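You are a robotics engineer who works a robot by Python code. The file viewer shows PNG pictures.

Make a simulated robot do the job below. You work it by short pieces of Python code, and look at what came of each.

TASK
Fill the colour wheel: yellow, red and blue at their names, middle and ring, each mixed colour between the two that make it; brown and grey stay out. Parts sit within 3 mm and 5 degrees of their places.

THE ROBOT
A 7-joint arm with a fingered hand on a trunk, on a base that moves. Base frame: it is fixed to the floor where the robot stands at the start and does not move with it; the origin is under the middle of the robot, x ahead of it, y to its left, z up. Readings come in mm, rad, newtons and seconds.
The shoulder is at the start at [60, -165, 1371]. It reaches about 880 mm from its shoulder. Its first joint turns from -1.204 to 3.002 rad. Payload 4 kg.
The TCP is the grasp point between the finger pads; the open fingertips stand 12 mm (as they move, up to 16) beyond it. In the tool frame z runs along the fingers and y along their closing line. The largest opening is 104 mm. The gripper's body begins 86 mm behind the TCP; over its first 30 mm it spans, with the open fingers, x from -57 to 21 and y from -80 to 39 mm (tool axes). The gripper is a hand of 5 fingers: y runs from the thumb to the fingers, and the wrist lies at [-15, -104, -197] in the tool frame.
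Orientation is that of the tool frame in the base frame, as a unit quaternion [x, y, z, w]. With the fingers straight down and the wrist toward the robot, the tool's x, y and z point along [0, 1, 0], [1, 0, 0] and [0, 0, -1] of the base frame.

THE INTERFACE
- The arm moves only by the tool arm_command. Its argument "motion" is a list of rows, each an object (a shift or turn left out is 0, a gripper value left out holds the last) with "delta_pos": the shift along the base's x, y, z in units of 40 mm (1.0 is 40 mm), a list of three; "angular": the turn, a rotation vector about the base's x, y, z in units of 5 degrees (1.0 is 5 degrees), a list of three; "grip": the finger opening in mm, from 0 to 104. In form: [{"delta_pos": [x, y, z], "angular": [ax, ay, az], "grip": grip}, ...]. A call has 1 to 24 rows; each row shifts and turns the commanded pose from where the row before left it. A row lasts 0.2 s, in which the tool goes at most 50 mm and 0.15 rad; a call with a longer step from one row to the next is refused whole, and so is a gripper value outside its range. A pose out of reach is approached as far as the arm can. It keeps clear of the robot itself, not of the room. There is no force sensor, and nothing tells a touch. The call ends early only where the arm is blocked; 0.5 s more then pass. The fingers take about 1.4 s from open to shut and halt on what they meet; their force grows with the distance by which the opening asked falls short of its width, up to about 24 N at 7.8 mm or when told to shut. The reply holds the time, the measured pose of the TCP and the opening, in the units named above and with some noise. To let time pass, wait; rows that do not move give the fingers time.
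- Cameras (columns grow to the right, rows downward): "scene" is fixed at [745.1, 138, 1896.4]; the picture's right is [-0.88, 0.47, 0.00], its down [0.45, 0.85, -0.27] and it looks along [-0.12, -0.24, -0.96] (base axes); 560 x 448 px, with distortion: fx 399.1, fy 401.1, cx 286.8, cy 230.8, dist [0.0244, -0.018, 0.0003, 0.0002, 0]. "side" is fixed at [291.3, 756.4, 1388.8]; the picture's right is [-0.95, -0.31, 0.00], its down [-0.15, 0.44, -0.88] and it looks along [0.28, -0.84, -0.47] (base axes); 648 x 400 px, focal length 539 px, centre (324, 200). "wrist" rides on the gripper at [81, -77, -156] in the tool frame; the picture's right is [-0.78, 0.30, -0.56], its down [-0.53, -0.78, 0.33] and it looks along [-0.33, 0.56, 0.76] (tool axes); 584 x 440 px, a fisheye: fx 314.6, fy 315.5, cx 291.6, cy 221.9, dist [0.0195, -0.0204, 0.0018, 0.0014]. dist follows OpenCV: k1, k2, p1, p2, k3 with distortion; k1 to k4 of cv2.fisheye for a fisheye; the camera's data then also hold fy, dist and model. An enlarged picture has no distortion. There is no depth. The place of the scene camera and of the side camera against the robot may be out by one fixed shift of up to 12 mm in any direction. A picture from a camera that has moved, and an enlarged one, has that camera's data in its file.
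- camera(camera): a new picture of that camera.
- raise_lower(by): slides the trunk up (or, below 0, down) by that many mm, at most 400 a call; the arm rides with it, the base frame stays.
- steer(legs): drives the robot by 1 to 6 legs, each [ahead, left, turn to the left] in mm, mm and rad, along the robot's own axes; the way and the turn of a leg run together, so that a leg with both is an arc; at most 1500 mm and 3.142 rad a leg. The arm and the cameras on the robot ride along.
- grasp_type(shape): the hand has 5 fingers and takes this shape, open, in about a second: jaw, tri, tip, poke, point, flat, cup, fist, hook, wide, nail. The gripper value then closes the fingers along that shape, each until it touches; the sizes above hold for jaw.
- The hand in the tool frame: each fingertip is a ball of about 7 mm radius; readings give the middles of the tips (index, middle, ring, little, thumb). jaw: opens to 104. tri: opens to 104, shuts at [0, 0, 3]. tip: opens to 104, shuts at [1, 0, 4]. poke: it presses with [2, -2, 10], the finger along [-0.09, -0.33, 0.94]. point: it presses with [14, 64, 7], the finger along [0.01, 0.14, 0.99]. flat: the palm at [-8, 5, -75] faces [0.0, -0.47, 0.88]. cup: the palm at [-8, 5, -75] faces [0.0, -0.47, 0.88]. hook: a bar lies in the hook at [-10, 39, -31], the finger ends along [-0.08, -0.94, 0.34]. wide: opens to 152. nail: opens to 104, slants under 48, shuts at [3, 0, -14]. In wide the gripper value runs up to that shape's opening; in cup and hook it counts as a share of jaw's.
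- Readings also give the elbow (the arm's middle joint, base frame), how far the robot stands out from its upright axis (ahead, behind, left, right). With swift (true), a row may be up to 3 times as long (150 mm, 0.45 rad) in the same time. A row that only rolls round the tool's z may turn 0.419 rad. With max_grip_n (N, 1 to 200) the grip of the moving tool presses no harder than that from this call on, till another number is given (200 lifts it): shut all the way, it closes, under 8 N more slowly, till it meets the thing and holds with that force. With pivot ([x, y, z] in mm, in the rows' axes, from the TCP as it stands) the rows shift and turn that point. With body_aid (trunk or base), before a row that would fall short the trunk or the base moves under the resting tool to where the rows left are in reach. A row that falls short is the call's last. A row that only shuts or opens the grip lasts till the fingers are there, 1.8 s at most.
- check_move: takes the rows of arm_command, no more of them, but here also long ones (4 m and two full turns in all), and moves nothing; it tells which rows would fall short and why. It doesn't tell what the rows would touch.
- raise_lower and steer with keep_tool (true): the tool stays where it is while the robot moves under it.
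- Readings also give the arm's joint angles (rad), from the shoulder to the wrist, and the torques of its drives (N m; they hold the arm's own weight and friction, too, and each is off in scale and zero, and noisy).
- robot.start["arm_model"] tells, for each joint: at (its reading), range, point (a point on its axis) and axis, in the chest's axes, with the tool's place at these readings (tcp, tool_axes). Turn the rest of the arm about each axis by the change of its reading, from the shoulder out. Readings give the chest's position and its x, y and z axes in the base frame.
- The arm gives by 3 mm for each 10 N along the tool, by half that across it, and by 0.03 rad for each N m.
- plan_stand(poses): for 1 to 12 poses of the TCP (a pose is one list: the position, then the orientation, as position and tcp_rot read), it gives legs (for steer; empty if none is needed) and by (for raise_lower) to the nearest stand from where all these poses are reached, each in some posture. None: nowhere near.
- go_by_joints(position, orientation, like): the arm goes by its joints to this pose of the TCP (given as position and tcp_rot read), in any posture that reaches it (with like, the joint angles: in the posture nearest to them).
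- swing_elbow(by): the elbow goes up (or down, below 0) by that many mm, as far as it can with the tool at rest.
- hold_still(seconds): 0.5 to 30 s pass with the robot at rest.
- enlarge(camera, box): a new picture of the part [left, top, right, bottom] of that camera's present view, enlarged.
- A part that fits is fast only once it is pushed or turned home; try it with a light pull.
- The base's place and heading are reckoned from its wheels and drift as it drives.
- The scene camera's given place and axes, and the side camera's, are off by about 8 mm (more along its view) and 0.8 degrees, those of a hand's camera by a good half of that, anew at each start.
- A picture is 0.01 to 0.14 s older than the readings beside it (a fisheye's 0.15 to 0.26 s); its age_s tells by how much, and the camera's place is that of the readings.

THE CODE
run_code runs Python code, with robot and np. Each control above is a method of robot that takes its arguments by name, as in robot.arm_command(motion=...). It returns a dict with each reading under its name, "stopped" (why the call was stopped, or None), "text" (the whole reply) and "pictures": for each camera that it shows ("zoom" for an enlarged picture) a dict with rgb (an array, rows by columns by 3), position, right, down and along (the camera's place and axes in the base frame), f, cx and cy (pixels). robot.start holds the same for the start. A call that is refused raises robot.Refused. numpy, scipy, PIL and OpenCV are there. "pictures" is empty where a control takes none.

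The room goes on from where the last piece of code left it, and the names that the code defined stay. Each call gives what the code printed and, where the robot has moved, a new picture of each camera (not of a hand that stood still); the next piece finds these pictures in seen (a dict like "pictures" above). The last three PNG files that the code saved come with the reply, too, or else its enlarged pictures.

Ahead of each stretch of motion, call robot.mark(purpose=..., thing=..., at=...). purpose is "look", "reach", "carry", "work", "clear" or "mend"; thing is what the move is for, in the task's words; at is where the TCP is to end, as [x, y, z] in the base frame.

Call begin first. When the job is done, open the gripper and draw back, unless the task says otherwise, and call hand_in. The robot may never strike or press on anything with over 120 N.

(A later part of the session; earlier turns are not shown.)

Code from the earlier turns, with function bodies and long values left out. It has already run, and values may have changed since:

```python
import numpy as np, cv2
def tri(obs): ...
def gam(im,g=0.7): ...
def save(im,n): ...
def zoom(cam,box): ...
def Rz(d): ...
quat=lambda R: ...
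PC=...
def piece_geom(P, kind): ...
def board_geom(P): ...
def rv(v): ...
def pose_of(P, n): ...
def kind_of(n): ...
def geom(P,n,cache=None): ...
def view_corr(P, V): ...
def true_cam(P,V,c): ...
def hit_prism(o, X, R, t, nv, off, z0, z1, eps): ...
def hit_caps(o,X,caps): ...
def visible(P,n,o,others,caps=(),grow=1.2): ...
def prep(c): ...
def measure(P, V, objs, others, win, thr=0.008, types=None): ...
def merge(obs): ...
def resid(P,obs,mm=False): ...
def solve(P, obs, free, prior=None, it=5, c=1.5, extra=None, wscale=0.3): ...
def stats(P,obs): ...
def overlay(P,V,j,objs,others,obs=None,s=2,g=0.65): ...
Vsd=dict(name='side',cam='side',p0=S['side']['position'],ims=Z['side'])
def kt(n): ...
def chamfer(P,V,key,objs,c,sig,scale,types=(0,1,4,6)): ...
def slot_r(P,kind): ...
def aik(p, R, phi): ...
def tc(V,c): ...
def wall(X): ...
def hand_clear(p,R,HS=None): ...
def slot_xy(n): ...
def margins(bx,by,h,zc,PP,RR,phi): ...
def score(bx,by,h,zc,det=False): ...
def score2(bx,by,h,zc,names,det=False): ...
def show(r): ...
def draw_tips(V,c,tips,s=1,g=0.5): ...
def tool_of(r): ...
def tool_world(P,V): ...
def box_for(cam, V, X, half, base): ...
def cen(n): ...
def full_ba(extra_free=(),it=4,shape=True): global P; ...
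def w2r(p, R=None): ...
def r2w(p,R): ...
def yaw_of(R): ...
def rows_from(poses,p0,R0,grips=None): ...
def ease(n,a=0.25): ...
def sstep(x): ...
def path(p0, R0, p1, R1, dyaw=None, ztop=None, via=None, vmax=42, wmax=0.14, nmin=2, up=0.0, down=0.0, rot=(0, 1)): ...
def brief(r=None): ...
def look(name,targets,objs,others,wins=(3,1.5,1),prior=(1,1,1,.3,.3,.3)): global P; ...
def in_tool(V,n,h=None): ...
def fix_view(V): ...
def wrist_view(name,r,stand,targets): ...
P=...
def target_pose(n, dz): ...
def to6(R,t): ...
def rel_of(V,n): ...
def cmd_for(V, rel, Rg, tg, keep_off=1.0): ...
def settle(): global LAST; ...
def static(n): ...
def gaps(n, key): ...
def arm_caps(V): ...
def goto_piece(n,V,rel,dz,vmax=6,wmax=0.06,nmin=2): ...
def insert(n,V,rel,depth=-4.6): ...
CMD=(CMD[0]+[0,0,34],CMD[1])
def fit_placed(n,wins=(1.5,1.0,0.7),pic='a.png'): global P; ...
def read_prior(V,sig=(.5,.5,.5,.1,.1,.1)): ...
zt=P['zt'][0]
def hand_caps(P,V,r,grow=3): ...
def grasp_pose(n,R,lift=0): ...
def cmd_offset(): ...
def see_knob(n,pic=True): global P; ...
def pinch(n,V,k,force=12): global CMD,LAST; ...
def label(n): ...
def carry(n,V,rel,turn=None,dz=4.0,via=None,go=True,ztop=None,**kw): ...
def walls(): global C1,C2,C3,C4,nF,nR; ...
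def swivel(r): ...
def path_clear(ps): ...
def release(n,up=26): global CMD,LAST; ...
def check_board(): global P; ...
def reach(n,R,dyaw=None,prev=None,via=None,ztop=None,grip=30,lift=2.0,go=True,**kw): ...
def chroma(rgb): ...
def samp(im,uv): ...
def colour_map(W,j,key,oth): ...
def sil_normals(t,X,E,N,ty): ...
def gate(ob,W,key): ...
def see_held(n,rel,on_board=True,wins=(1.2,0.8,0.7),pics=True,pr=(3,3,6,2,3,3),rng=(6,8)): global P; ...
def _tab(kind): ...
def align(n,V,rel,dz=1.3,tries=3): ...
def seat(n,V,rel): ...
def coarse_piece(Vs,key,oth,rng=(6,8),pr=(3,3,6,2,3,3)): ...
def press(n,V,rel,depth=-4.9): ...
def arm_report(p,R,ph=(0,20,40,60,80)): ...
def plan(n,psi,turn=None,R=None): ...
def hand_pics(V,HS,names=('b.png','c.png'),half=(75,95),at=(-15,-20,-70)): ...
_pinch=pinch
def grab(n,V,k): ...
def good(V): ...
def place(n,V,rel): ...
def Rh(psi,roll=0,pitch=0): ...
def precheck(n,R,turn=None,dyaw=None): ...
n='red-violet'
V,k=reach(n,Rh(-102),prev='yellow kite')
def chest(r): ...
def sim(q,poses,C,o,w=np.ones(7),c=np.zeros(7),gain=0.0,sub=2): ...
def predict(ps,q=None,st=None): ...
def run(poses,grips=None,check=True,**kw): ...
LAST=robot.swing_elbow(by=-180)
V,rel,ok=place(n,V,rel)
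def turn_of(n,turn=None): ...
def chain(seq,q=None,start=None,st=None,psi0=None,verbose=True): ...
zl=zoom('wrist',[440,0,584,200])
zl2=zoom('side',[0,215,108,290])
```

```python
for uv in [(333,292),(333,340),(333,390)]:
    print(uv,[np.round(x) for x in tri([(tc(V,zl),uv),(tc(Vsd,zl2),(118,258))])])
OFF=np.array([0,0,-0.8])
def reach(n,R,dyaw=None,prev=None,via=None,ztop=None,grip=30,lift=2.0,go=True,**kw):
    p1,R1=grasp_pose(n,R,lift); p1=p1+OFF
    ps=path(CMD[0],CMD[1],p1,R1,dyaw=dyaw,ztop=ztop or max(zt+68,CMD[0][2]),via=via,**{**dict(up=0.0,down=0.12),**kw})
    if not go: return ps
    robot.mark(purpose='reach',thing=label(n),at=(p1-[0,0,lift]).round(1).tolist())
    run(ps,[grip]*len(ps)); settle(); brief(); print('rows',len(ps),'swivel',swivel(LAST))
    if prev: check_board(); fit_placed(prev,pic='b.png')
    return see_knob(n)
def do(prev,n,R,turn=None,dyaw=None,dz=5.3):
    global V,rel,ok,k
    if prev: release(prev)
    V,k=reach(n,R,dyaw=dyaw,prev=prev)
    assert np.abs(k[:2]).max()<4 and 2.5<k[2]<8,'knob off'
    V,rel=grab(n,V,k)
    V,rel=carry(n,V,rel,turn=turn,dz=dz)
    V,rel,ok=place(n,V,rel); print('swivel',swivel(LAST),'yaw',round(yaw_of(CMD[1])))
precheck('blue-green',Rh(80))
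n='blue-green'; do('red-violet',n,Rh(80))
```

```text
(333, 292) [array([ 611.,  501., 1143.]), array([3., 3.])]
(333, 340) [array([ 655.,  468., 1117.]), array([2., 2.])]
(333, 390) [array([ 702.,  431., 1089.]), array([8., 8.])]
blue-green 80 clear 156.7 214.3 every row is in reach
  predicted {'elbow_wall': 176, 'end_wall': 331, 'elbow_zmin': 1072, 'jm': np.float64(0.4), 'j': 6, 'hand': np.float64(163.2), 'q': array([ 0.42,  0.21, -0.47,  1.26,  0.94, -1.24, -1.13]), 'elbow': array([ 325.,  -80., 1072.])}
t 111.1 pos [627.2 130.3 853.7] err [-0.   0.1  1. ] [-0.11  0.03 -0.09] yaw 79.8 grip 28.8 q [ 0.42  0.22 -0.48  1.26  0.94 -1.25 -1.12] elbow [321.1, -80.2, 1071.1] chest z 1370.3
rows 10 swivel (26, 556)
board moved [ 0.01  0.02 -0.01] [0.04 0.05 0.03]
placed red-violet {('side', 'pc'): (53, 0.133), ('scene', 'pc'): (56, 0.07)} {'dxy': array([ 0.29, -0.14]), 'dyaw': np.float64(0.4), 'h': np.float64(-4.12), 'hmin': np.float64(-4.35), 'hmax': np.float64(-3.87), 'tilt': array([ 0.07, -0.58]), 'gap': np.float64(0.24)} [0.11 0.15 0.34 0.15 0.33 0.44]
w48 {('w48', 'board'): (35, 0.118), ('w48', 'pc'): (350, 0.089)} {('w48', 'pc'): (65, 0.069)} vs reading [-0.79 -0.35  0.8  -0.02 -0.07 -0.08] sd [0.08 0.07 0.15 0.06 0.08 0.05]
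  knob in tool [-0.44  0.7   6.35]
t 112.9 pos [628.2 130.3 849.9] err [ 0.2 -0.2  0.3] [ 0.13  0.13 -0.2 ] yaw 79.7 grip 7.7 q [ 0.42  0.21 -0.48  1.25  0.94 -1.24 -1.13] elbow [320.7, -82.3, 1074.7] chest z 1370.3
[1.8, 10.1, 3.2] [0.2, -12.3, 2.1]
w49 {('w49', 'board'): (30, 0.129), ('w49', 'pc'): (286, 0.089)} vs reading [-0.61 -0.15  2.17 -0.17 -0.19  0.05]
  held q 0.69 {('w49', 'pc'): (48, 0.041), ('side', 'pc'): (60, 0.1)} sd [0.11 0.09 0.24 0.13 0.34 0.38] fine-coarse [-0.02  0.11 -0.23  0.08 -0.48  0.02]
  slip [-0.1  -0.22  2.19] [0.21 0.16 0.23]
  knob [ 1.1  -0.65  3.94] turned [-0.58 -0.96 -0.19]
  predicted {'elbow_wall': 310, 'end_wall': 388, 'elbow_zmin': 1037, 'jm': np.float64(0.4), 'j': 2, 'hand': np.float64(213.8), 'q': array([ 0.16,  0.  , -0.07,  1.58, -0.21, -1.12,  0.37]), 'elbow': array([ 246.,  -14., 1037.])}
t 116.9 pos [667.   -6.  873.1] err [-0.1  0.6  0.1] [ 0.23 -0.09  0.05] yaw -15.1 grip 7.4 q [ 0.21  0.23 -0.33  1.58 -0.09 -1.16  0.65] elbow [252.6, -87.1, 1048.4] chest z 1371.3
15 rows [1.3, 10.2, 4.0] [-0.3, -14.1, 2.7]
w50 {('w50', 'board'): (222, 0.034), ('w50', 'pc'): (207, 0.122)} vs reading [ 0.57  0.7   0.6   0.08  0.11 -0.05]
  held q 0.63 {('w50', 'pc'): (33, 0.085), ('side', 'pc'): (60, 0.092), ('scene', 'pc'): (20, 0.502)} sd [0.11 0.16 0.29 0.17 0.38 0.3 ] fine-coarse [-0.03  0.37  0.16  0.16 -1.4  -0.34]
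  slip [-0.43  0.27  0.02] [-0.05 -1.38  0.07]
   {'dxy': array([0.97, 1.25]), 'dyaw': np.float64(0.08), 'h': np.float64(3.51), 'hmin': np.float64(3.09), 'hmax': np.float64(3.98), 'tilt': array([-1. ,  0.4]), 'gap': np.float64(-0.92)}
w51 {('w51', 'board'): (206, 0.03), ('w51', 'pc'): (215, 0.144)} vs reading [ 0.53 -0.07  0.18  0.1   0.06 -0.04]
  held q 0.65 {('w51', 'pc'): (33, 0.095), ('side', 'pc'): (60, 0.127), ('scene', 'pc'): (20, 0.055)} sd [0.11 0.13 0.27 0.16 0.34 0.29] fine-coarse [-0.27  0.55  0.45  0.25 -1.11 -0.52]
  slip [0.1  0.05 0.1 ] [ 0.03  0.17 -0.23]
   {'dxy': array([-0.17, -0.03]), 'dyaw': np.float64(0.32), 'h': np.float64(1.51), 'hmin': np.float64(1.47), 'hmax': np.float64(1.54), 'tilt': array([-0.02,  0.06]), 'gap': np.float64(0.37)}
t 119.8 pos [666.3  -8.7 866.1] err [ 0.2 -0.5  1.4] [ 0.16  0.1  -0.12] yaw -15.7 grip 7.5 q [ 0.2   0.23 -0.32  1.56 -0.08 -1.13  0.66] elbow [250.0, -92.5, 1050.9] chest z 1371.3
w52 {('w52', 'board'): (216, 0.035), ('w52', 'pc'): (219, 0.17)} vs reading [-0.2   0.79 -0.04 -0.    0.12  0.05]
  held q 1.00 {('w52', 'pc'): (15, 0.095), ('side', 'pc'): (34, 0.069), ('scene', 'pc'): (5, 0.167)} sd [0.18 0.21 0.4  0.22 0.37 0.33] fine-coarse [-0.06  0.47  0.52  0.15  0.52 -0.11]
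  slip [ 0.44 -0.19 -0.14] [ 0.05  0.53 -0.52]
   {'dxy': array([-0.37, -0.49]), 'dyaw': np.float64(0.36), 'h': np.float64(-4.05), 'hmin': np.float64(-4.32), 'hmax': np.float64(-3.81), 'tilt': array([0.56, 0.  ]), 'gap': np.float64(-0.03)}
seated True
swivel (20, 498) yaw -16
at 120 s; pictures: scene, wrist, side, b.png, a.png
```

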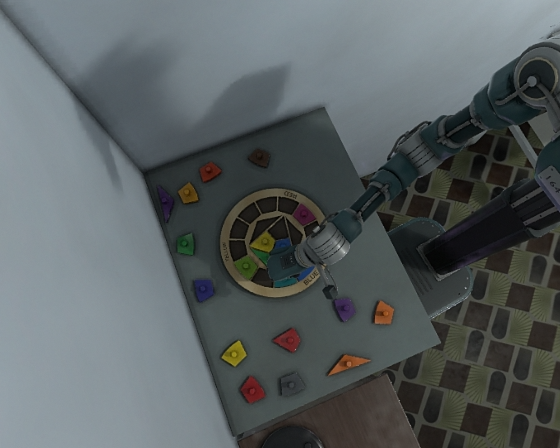

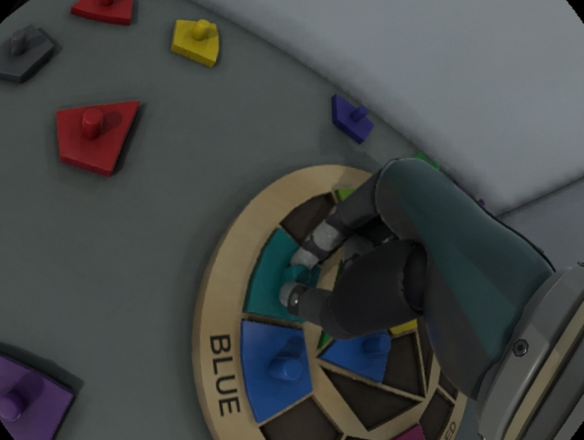

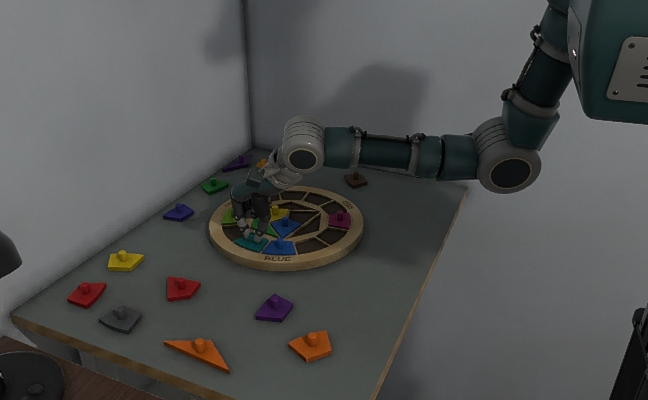

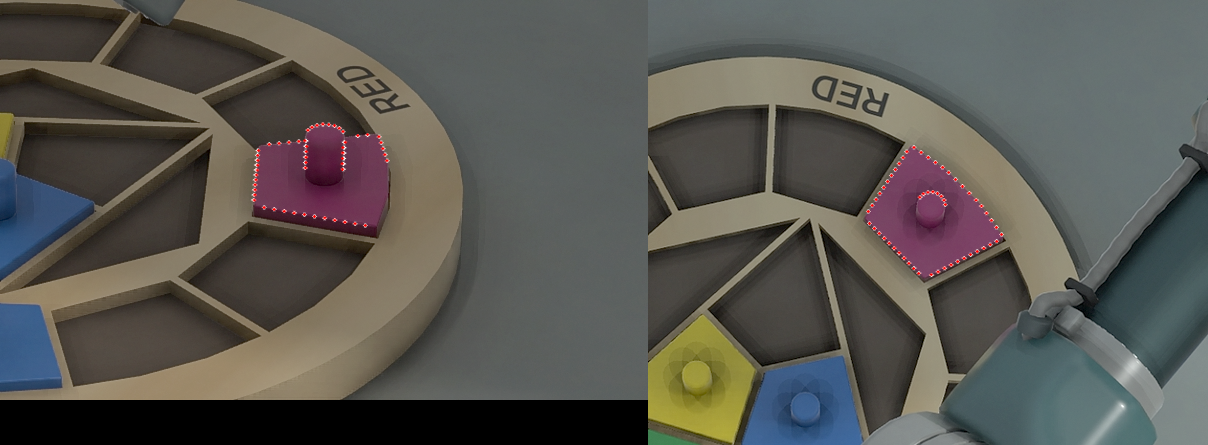

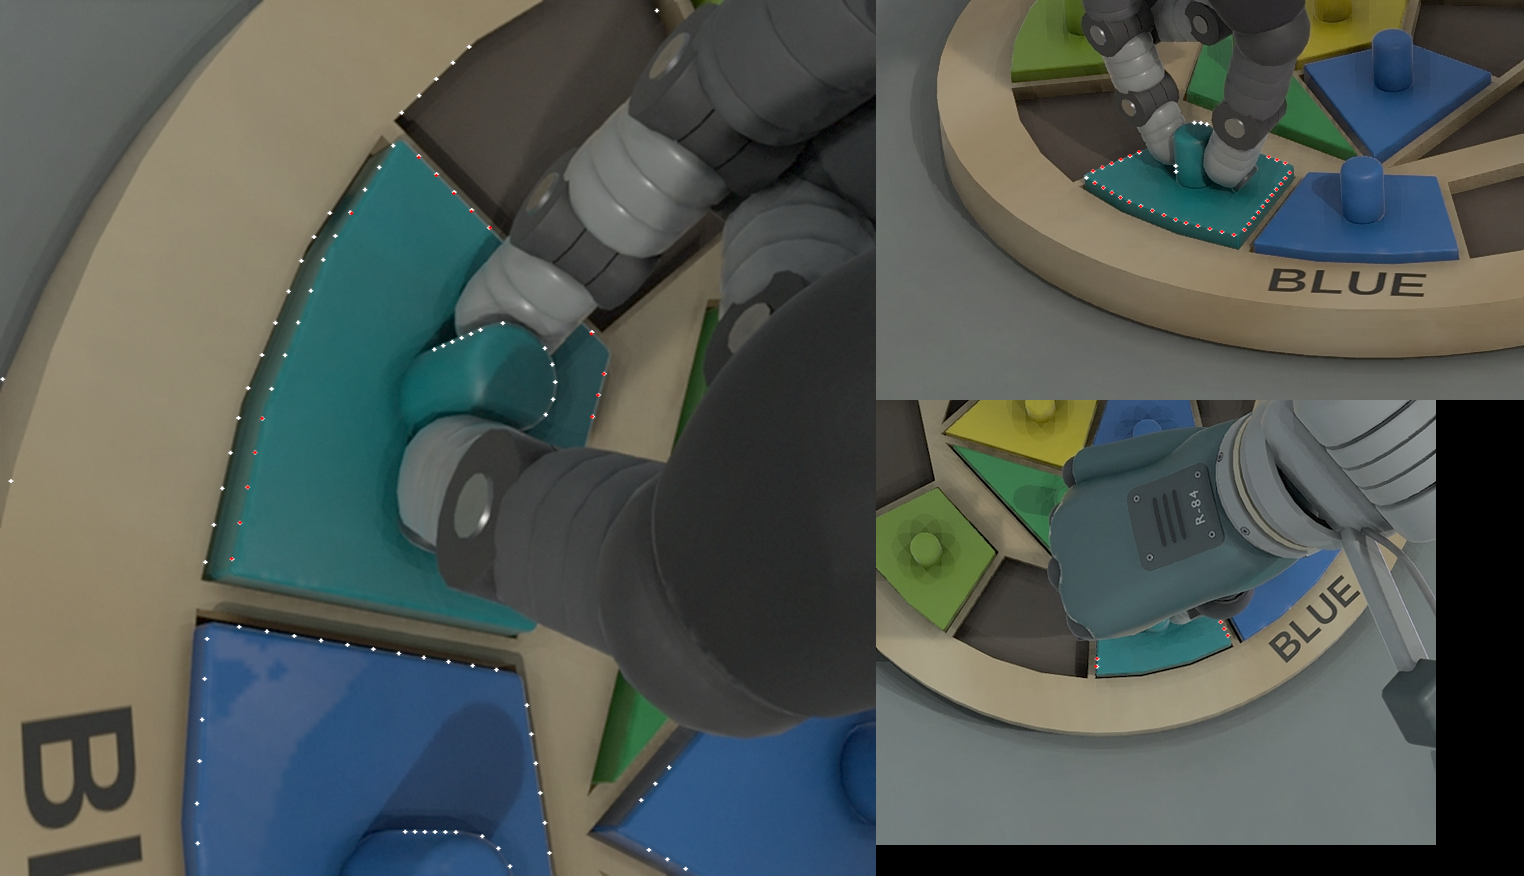

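```python
precheck('orange tri',Rh(5))
n='orange tri'; do('blue-green',n,Rh(5),dz=6)
```

```text
orange tri 5 clear 216.2 162.5 every row is in reach
  predicted {'elbow_wall': 318, 'end_wall': 439, 'elbow_zmin': 1044, 'jm': np.float64(0.29), 'j': 2, 'hand': np.float64(218.3), 'q': array([ 0.27, -0.11, -0.69,  1.35, -0.31, -1.11,  0.69]), 'elbow': array([ 277.,   34., 1051.])}
t 124.7 pos [624.  260.7 853.3] err [-1.1  1.2  0.4] [0.3  0.13 0.07] yaw 4.9 grip 30.9 q [ 0.39  0.   -0.9   1.36 -0.18 -1.15  0.88] elbow [309.1, -5.4, 1062.1] chest z 1371.4
rows 9 swivel (22, 539)
board moved [ 0.01  0.02 -0.01] [0.06 0.06 0.04]
placed blue-green {('scene', 'pc'): (41, 0.07)} {'dxy': array([-0.23, -0.64]), 'dyaw': np.float64(0.02), 'h': np.float64(-4.44), 'hmin': np.float64(-4.6), 'hmax': np.float64(-4.28), 'tilt': array([ 0.3 , -0.18]), 'gap': np.float64(-0.02)} [0.22 0.25 0.58 0.98 0.9  0.99]
w53 {('w53', 'board'): (25, 0.501), ('w53', 'pc'): (311, 0.129)} {('w53', 'pc'): (85, 0.041)} vs reading [-0.17  0.72  1.12  0.14 -0.01  0.03] sd [0.14 0.1  0.24 0.1  0.06 0.04]
  knob in tool [-1.81  1.45  6.01]
t 126.8 pos [624.5 258.1 850.8] err [-2.   0.6  0.6] [0.3  0.13 0.07] yaw 4.9 grip 10.5 q [ 0.39  0.01 -0.9   1.35 -0.17 -1.14  0.88] elbow [309.8, -8.7, 1059.9] chest z 1371.4
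[0.7, 11.3, 4.3] [0.3, -10.8, 3.2]
w54 {('w54', 'board'): (25, 0.451), ('w54', 'pc'): (236, 0.21)} vs reading [ 0.73  0.09  1.42  0.17  0.04 -0.02]
  held q 0.78 {('w54', 'pc'): (72, 0.026), ('side', 'pc'): (82, 0.036), ('scene', 'pc'): (14, 0.094)} sd [0.19 0.1  0.13 0.18 0.51 0.26] fine-coarse [ 0.03  0.15  0.05  0.18  0.06 -0.13]
  slip [0.15 0.82 1.13] [ 0.21 -0.65  0.01]
  knob [1.95 1.74 3.55] turned [ 1.31  0.37 -0.03]
Traceback (most recent call last):
  File "code58", line 3, in <module>
    n='orange tri'; do('blue-green',n,Rh(5),dz=6)
                    ~~^^^^^^^^^^^^^^^^^^^^^^^^^^^
  File "code57", line 18, in do
    V,rel=grab(n,V,k)
          ~~~~^^^^^^^
  File "code45", line 7, in grab
    assert 3.5<LAST['gripper_width']<9 and abs(kk[0])<2.5 and V['q']>0.45,'odd grip'
           ^^^^^^^^^^^^^^^^^^^^^^^^^^^^^^^^^^^^^^^^^^^^^^^^^^^^^^^^^^^^^^
AssertionError: odd grip
at 127 s; pictures: scene, wrist, side, b.png, a.png
```

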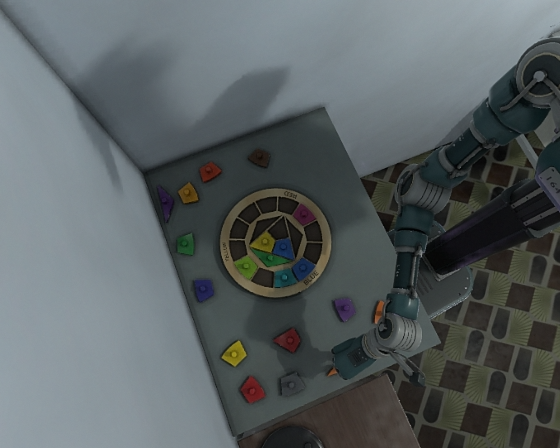

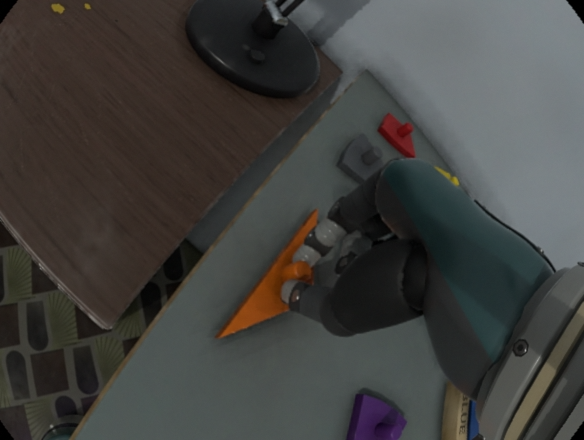

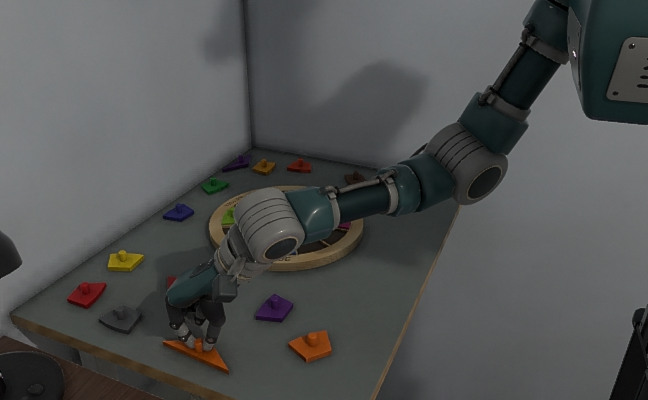

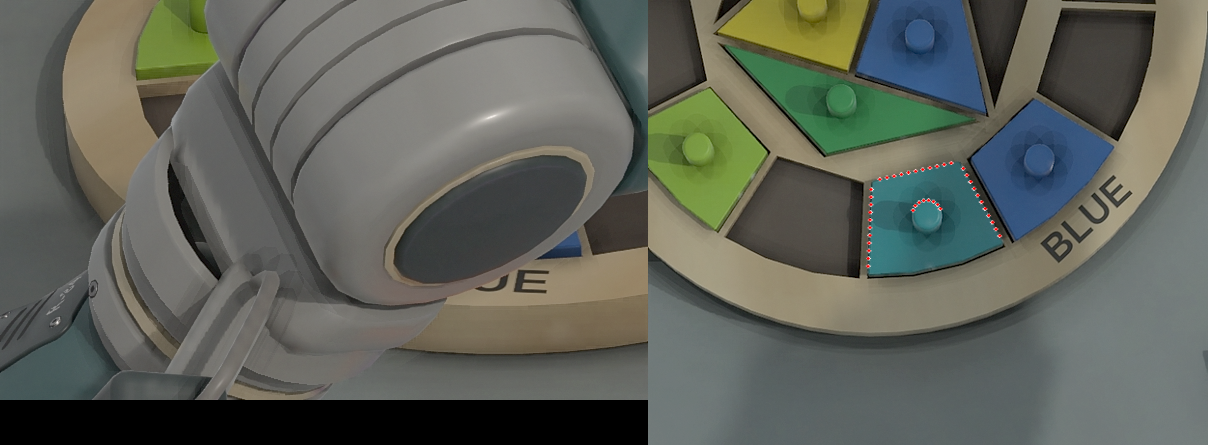

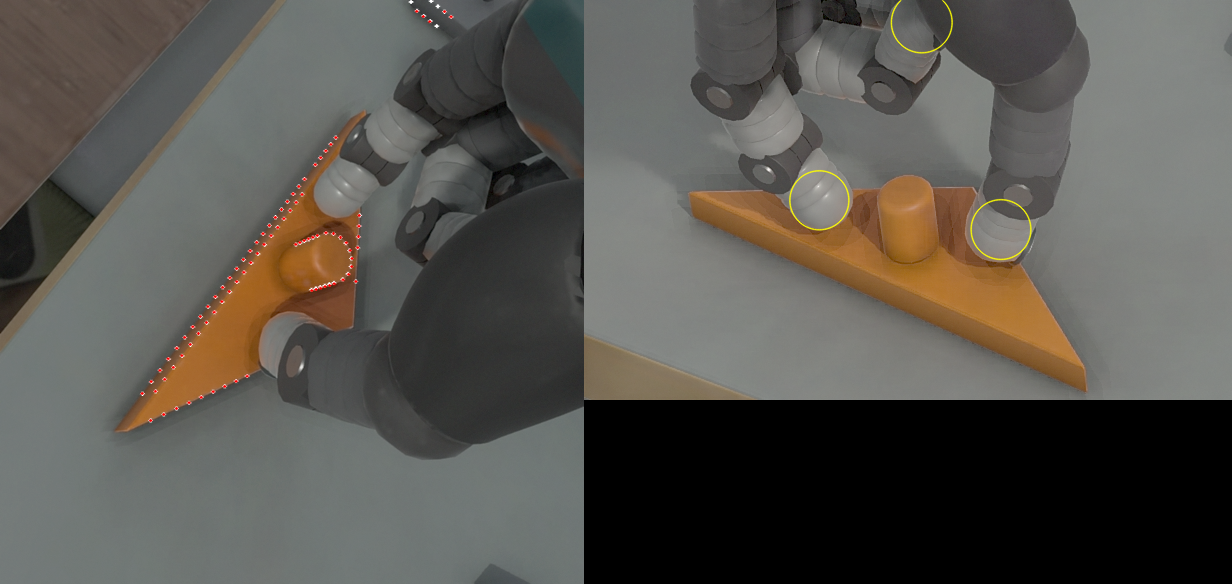

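```python
def grab(n,V,k):
    rel=_pinch(n,V,k); f=np.array(LAST['fingertips']); mid=(f[0]+f[4])/2
    kn=rel[1]+rel[0][:,2]*(P['th'][0]+10); sh=np.array([0,mid[1]+0.6-kn[1],0]); sh-=rel[0][:,2]*(sh@rel[0][:,2])
    V,rel=see_held(n,(rel[0],rel[1]+sh),on_board=False,pr=(2,2,5,0.5,1,1),pics=False,rng=(3,8)); kk=in_tool(V,n+'#h'); print('  knob',kk.round(2),'turned',(P['p_'+n+'#h'][:3]-P['p_'+n]).round(2))
    globals()['V'],globals()['rel']=V,rel
    assert 19<f[0][1]-f[4][1]<27 and abs(kk[0]-0.5)<2.5 and V['q']>0.45,'odd grip'
    return V,rel
Vt=dict(V); Rt,pt=tool_of(LAST); t,R=r2w(pt,Rt); Rp,tp=pose_of(P,n+'#h')
V,rel=see_held(n,(R.T@Rp,R.T@(tp-t)),on_board=False,pr=(2,2,5,0.5,1,1),pics=False,rng=(3,4))
V,rel=carry(n,V,rel,dz=6)
V,rel,ok=place(n,V,rel); print('swivel',swivel(LAST),'yaw',round(yaw_of(CMD[1])))
```

```text
w55 {('w55', 'board'): (25, 0.474), ('w55', 'pc'): (232, 0.218)} vs reading [ 0.71  0.14  1.44  0.16  0.04 -0.02]
  held q 0.77 {('w55', 'pc'): (71, 0.041), ('side', 'pc'): (81, 0.035), ('scene', 'pc'): (14, 0.185)} sd [0.2  0.1  0.14 0.18 0.52 0.27] fine-coarse [ 0.02  0.17  0.01  0.16  0.23 -0.1 ]
  slip [-0.08 -0.74  1.29] [ 0.07 -0.34  0.01]
  predicted {'elbow_wall': 128, 'end_wall': 135, 'elbow_zmin': 1062, 'jm': np.float64(0.42), 'j': 2, 'hand': np.float64(157.0), 'q': array([ 0.4 ,  0.9 , -0.69,  1.32,  1.33, -0.68, -0.51]), 'elbow': array([ 273., -272., 1174.])}
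t 130.3 pos [ 651.3 -164.6  873.8] err [-1.5 -1.8  0.6] [ 0.11  0.13 -0.41] yaw 29.5 grip 9.4 q [ 0.4   0.9  -0.68  1.35  1.29 -0.69 -0.47] elbow [266.3, -279.6, 1171.5] chest z 1370.0
13 rows [0.7, 11.3, 4.3] [0.3, -10.8, 3.2]
w56 {('w56', 'board'): (490, 0.041), ('w56', 'pc'): (472, 0.153)} vs reading [ 0.22  0.47  0.32 -0.09 -0.    0.11]
  held q 0.58 {('w56', 'pc'): (77, 0.04), ('side', 'pc'): (73, 0.325), ('scene', 'pc'): (69, 0.088)} sd [0.19 0.08 0.1  0.12 0.47 0.21] fine-coarse [ 2.25 -0.4  -0.3  -0.77  0.61  1.24]
  slip [ 0.72 -0.45  0.35] [ 0.24  1.05 -0.57]
   {'dxy': array([-0.68, -1.81]), 'dyaw': np.float64(0.23), 'h': np.float64(4.46), 'hmin': np.float64(3.98), 'hmax': np.float64(5.16), 'tilt': array([0.36, 0.68]), 'gap': np.float64(-1.52)}
w57 {('w57', 'board'): (458, 0.043), ('w57', 'pc'): (473, 0.158)} vs reading [ 0.09  0.71  0.01 -0.17 -0.06  0.02]
  held q 0.51 {('w57', 'pc'): (49, 0.206), ('side', 'pc'): (54, 0.079), ('scene', 'pc'): (46, 0.246)} sd [0.25 0.12 0.15 0.12 0.53 0.25] fine-coarse [ 1.6  -0.67 -0.82 -0.49 -0.3   1.  ]
  slip [ 0.9   0.38 -0.31] [-0.67 -1.14 -1.59]
   {'dxy': array([-0.01,  1.88]), 'dyaw': np.float64(1.82), 'h': np.float64(0.95), 'hmin': np.float64(-0.14), 'hmax': np.float64(1.7), 'tilt': array([-0.56, -1.09]), 'gap': np.float64(-3.09)}
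w58 {('w58', 'board'): (448, 0.04), ('w58', 'pc'): (472, 0.151)} vs reading [-1.16 -0.48  0.1  -0.08  0.03 -0.04]
  held q 0.48 {('w58', 'pc'): (75, 0.05), ('side', 'pc'): (51, 0.167), ('scene', 'pc'): (72, 0.059)} sd [0.19 0.08 0.11 0.12 0.47 0.21] fine-coarse [ 2.57 -0.27 -0.16 -0.15 -0.23  1.13]
  slip [-0.58 -0.2   0.18] [-0.08  1.5   0.28]
   {'dxy': array([ 0.37, -0.92]), 'dyaw': np.float64(-0.21), 'h': np.float64(0.89), 'hmin': np.float64(0.36), 'hmax': np.float64(1.15), 'tilt': array([1.27, 0.34]), 'gap': np.float64(-0.48)}
w59 {('w59', 'board'): (478, 0.041), ('w59', 'pc'): (473, 0.15)} vs reading [-0.08  0.2   0.58 -0.03 -0.03 -0.03]
  held q 0.59 {('w59', 'pc'): (65, 0.042), ('side', 'pc'): (67, 0.118), ('scene', 'pc'): (76, 0.137)} sd [0.2  0.07 0.11 0.11 0.47 0.18] fine-coarse [ 1.49 -0.61 -0.68 -0.42 -1.32  0.88]
  slip [0.1  0.02 0.36] [ 0.22 -0.42  3.92]
   {'dxy': array([ 0.11, -0.31]), 'dyaw': np.float64(-4.12), 'h': np.float64(1.54), 'hmin': np.float64(1.38), 'hmax': np.float64(1.63), 'tilt': array([-0.21,  0.08]), 'gap': np.float64(-3.75)}
not aligned
swivel (74, 541) yaw 28
at 134 s; pictures: scene, wrist, side, a.png
```

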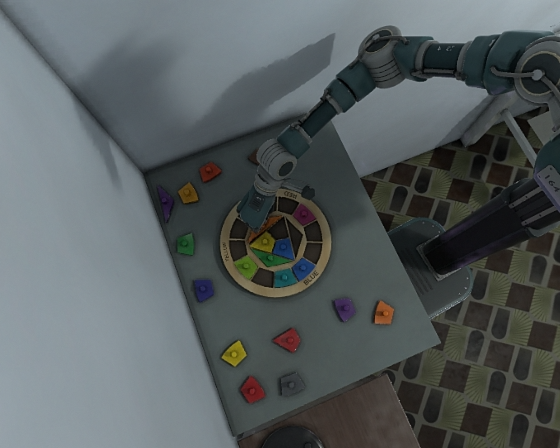

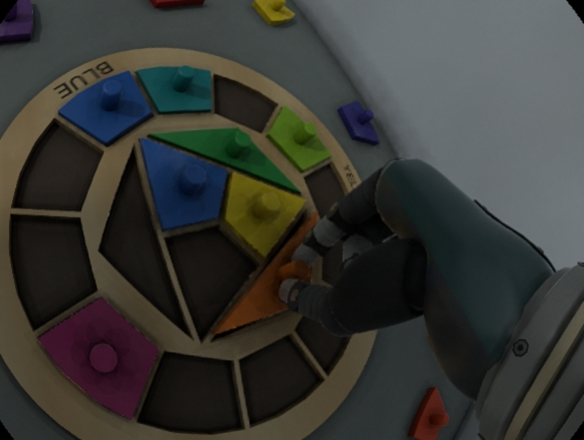

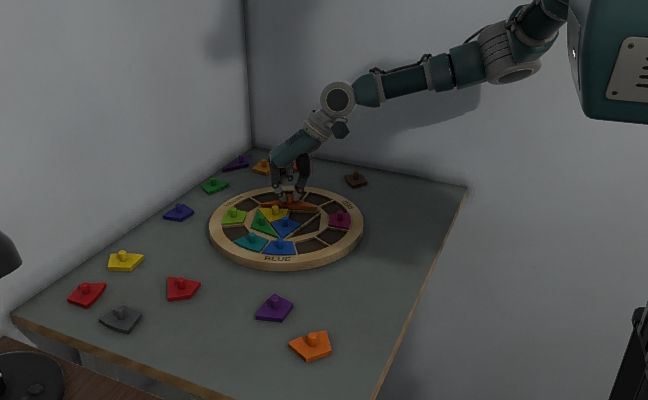

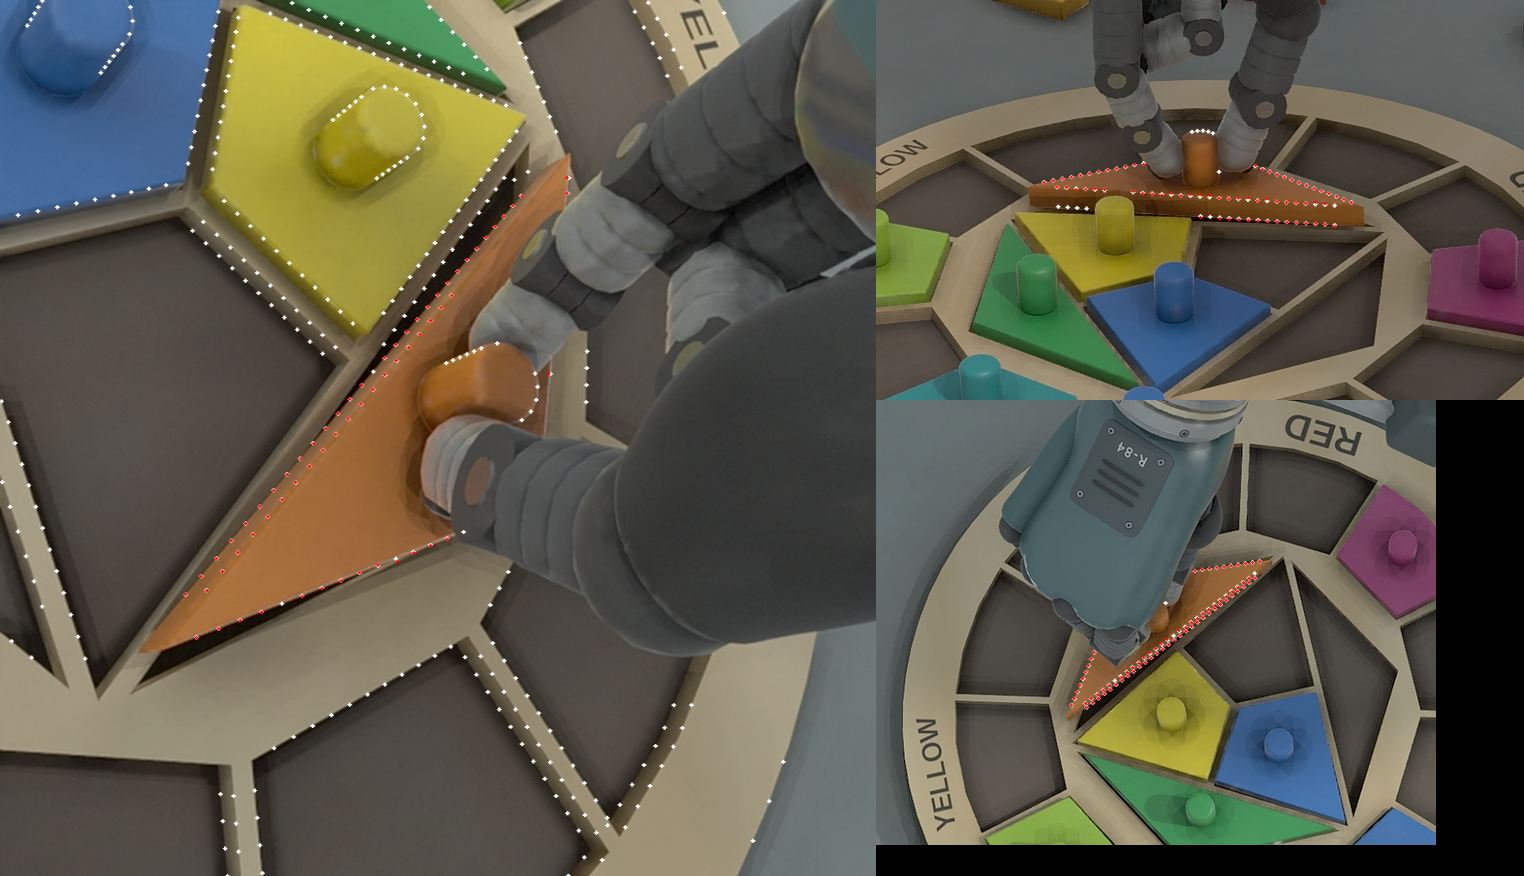

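```python
def align(n,V,rel,dz=1.3,tries=3):
    for i in range(tries):
        goto_piece(n,V,rel,dz); settle(); V,rel=see_held(n,rel,wins=(1.5,1.0,0.8,0.6),pr=(2,2,3,1.5,2,2),rng=(1.5,4)); g=gaps(n,n+'#h')
        if V['q']<0.4 or V['res']>0.2: return V,rel,False
        if np.hypot(*g['dxy'])<1.0 and abs(g['dyaw'])<0.8 and np.abs(g['tilt']).max()<1.3: return V,rel,True
    return V,rel,False
V,rel,ok=place(n,V,rel); print('swivel',swivel(LAST),'yaw',round(yaw_of(CMD[1])))
```

```text
w60 {('w60', 'board'): (463, 0.042), ('w60', 'pc'): (472, 0.155)} vs reading [-1.28 -0.24  0.08 -0.08 -0.01 -0.16]
  held q 0.49 {('w60', 'pc'): (68, 0.023), ('side', 'pc'): (51, 0.153), ('scene', 'pc'): (73, 0.07)} sd [0.21 0.09 0.11 0.12 0.47 0.22] fine-coarse [ 1.55 -0.29 -0.23 -0.2   1.05  1.26]
  slip [ 0.07  0.02 -0.14] [0.12 0.27 0.12]
   {'dxy': array([0.33, 0.55]), 'dyaw': np.float64(-0.16), 'h': np.float64(1.89), 'hmin': np.float64(1.55), 'hmax': np.float64(2.31), 'tilt': array([0.07, 0.39]), 'gap': np.float64(0.02)}
t 136.5 pos [ 651.9 -163.5  866.4] err [-0.7 -1.7  2.3] [0.18 0.   0.18] yaw 32.5 grip 9.8 q [ 0.4   0.88 -0.69  1.32  1.33 -0.68 -0.56] elbow [269.2, -272.1, 1169.4] chest z 1370.0
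w61 {('w61', 'board'): (475, 0.046), ('w61', 'pc'): (468, 0.155)} vs reading [-0.37  0.81 -1.05 -0.04  0.1  -0.08]
  held q 1.00 {('w61', 'pc'): (40, 0.11), ('side', 'pc'): (52, 0.087), ('scene', 'pc'): (49, 0.187)} sd [0.24 0.12 0.17 0.11 0.56 0.21] fine-coarse [-0.59  0.19 -0.49  0.14  0.78  0.05]
  slip [ 0.48 -0.39 -0.15] [-0.37  0.69  0.49]
   {'dxy': array([-1.31,  0.02]), 'dyaw': np.float64(-0.16), 'h': np.float64(-4.3), 'hmin': np.float64(-4.58), 'hmax': np.float64(-3.97), 'tilt': array([ 0.71, -0.  ]), 'gap': np.float64(0.12)}
seated True
swivel (74, 549) yaw 32
at 137 s; pictures: scene, wrist, side, a.png
```

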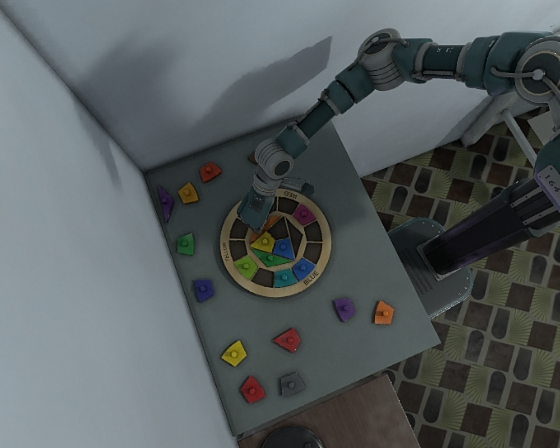

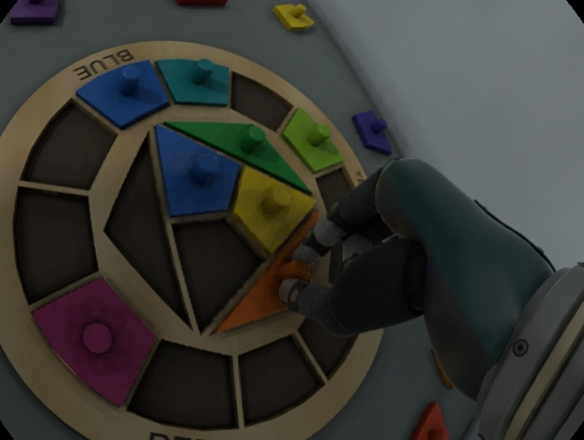

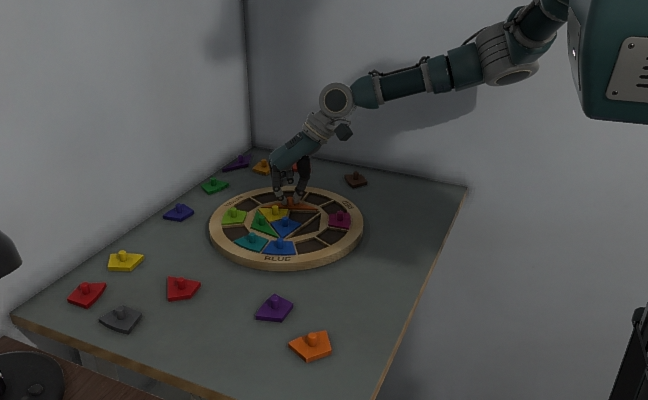

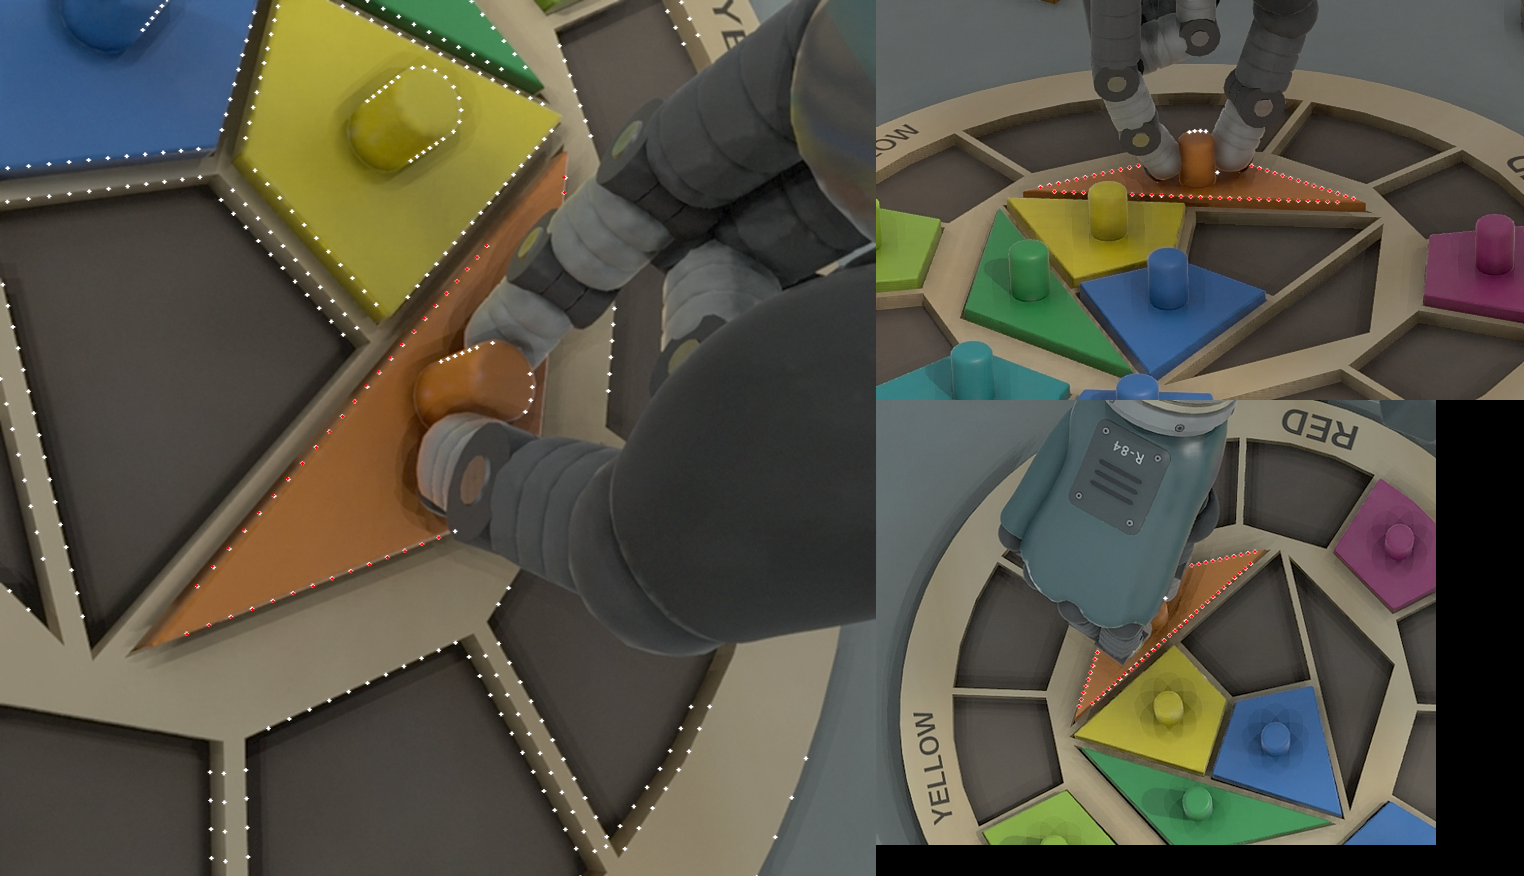

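```python
chain([('orange',15,Rh(15),None)]); precheck('orange',Rh(15))
n='orange'; do('orange tri',n,Rh(15))
```

```text
orange         pick  psi   15 rows 13 swivel (18, 423) {'elbow_wall': 123, 'elbow_zmin': 1040, 'j': 4} jm 0.48 hand 163.1 [ 0.02  0.29 -0.9   1.88 -0.23 -1.16  0.75]
orange         place psi  -14 rows 14 swivel (58, 530) {'elbow_wall': 158, 'elbow_zmin': 1040, 'j': 4} jm 0.46 hand 176.7 [ 0.23  0.72 -0.38  1.41  0.43 -0.86  0.57]
orange 15 clear 163.1 176.7 every row is in reach
  predicted {'elbow_wall': 120, 'end_wall': 298, 'elbow_zmin': 1040, 'jm': np.float64(0.49), 'j': 4, 'hand': np.float64(169.8), 'q': array([ 0.03,  0.29, -0.91,  1.88, -0.23, -1.17,  0.76]), 'elbow': array([ 194., -100., 1040.])}
t 141.8 pos [477.5 196.8 854.7] err [-1.1 -0.8  2. ] [ 0.4  -0.07  0.24] yaw 15.1 grip 30.9 q [ 0.02  0.29 -0.9   1.89 -0.22 -1.16  0.74] elbow [186.3, -104.1, 1039.7] chest z 1370.5
rows 12 swivel (18, 419)
board moved [ 0.    0.01 -0.01] [0.04 0.05 0.03]
placed orange tri {('side', 'pc'): (79, 0.081), ('scene', 'pc'): (74, 0.108)} {'dxy': array([-0.43,  0.03]), 'dyaw': np.float64(-0.04), 'h': np.float64(-4.31), 'hmin': np.float64(-4.63), 'hmax': np.float64(-4.08), 'tilt': array([0.79, 0.15]), 'gap': np.float64(0.47)} [0.12 0.12 0.21 0.1  0.38 0.2 ]
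w62 {('w62', 'pc'): (179, 0.125)} {('w62', 'pc'): (59, 0.026)} vs reading [-0.04 -0.75 -0.06  0.06 -0.01 -0.05] sd [0.27 0.14 0.48 0.18 0.09 0.05]
  knob in tool [1.49 1.75 6.47]
t 144.2 pos [480.1 198.5 851. ] err [ 0.5 -0.7  1.5] [ 0.4  -0.07  0.24] yaw 15.1 grip 9.7 q [ 0.02  0.29 -0.9   1.87 -0.22 -1.15  0.74] elbow [184.9, -98.4, 1039.1] chest z 1370.5
[1.6, 10.0, 4.3] [0.9, -11.3, 2.9]
w63 {('w63', 'pc'): (181, 0.31)} vs reading [-0.72  0.02  0.67  0.07  0.02 -0.12]
  held q 0.76 {('w63', 'pc'): (44, 0.036), ('side', 'pc'): (54, 0.122), ('scene', 'pc'): (8, 0.333)} sd [0.12 0.12 0.29 0.19 0.49 0.35] fine-coarse [ 0.03 -0.07 -0.27 -0.09 -0.    0.25]
  slip [ 0.45 -0.49  0.1 ] [ 0.43  0.07 -2.6 ]
  knob [ 0.29 -0.41  2.9 ] turned [0.01 0.71 2.48]
  predicted {'elbow_wall': 163, 'end_wall': 173, 'elbow_zmin': 1040, 'jm': np.float64(0.47), 'j': 4, 'hand': np.float64(177.0), 'q': array([ 0.23,  0.71, -0.36,  1.43,  0.38, -0.89,  0.62]), 'elbow': array([ 249., -231., 1120.])}
t 148.0 pos [ 666.9 -209.5  872.5] err [1.  0.7 0.6] [ 0.02 -0.24 -0.03] yaw -17.1 grip 10.2 q [ 0.22  0.7  -0.35  1.44  0.36 -0.89  0.63] elbow [244.0, -233.2, 1120.9] chest z 1372.0
14 rows [1.6, 10.0, 4.3] [1.1, -11.3, 2.3]
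w64 {('w64', 'board'): (464, 0.043), ('w64', 'pc'): (540, 0.141)} vs reading [ 0.52 -0.02 -0.04  0.09  0.08  0.05]
  held q 0.55 {('w64', 'pc'): (44, 0.051), ('side', 'pc'): (53, 0.142), ('scene', 'pc'): (32, 0.119)} sd [0.09 0.14 0.29 0.17 0.37 0.37] fine-coarse [ 0.3  -0.33  0.09  0.36  1.48  0.36]
  slip [0.35 0.2  0.62] [0.37 0.61 1.27]
   {'dxy': array([2.09, 1.5 ]), 'dyaw': np.float64(-1.37), 'h': np.float64(3.08), 'hmin': np.float64(2.94), 'hmax': np.float64(3.23), 'tilt': array([0.36, 0.06]), 'gap': np.float64(-2.27)}
w65 {('w65', 'board'): (442, 0.047), ('w65', 'pc'): (547, 0.144)} vs reading [-1.17  0.18  0.73  0.25  0.05 -0.04]
  held q 0.56 {('w65', 'pc'): (45, 0.029), ('side', 'pc'): (41, 0.122), ('scene', 'pc'): (36, 0.071)} sd [0.09 0.13 0.28 0.18 0.38 0.37] fine-coarse [-0.18 -0.8   0.08  2.25 -1.43 -0.92]
  slip [ 0.06 -0.01  0.01] [-0.08  0.08  0.01]
   {'dxy': array([-0.51, -0.34]), 'dyaw': np.float64(-0.07), 'h': np.float64(1.34), 'hmin': np.float64(1.17), 'hmax': np.float64(1.5), 'tilt': array([0.19, 0.24]), 'gap': np.float64(0.14)}
t 150.7 pos [ 663.9 -212.5  864. ] err [-0.4 -1.4 -0.2] [ 0.22 -0.05 -0.07] yaw -15.7 grip 8.9 q [ 0.21  0.71 -0.36  1.43  0.37 -0.86  0.61] elbow [243.4, -232.6, 1118.5] chest z 1372.0
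w66 {('w66', 'board'): (432, 0.05), ('w66', 'pc'): (548, 0.143)} vs reading [ 0.38  1.98  1.19  0.11  0.02 -0.01]
  held q 1.00 {('w66', 'pc'): (23, 0.059), ('side', 'pc'): (23, 0.09), ('scene', 'pc'): (9, 0.273)} sd [0.16 0.21 0.4  0.23 0.4  0.4 ] fine-coarse [ 0.23  0.43 -0.14  0.09  0.15 -0.15]
  slip [ 0.47  0.11 -0.09] [-0.1   0.19  0.14]
   {'dxy': array([-0.76,  0.84]), 'dyaw': np.float64(-0.18), 'h': np.float64(-4.11), 'hmin': np.float64(-4.36), 'hmax': np.float64(-3.92), 'tilt': array([ 0.22, -0.35]), 'gap': np.float64(-0.41)}
seated True
swivel (56, 529) yaw -16
at 151 s; pictures: scene, wrist, side, b.png, a.png
```

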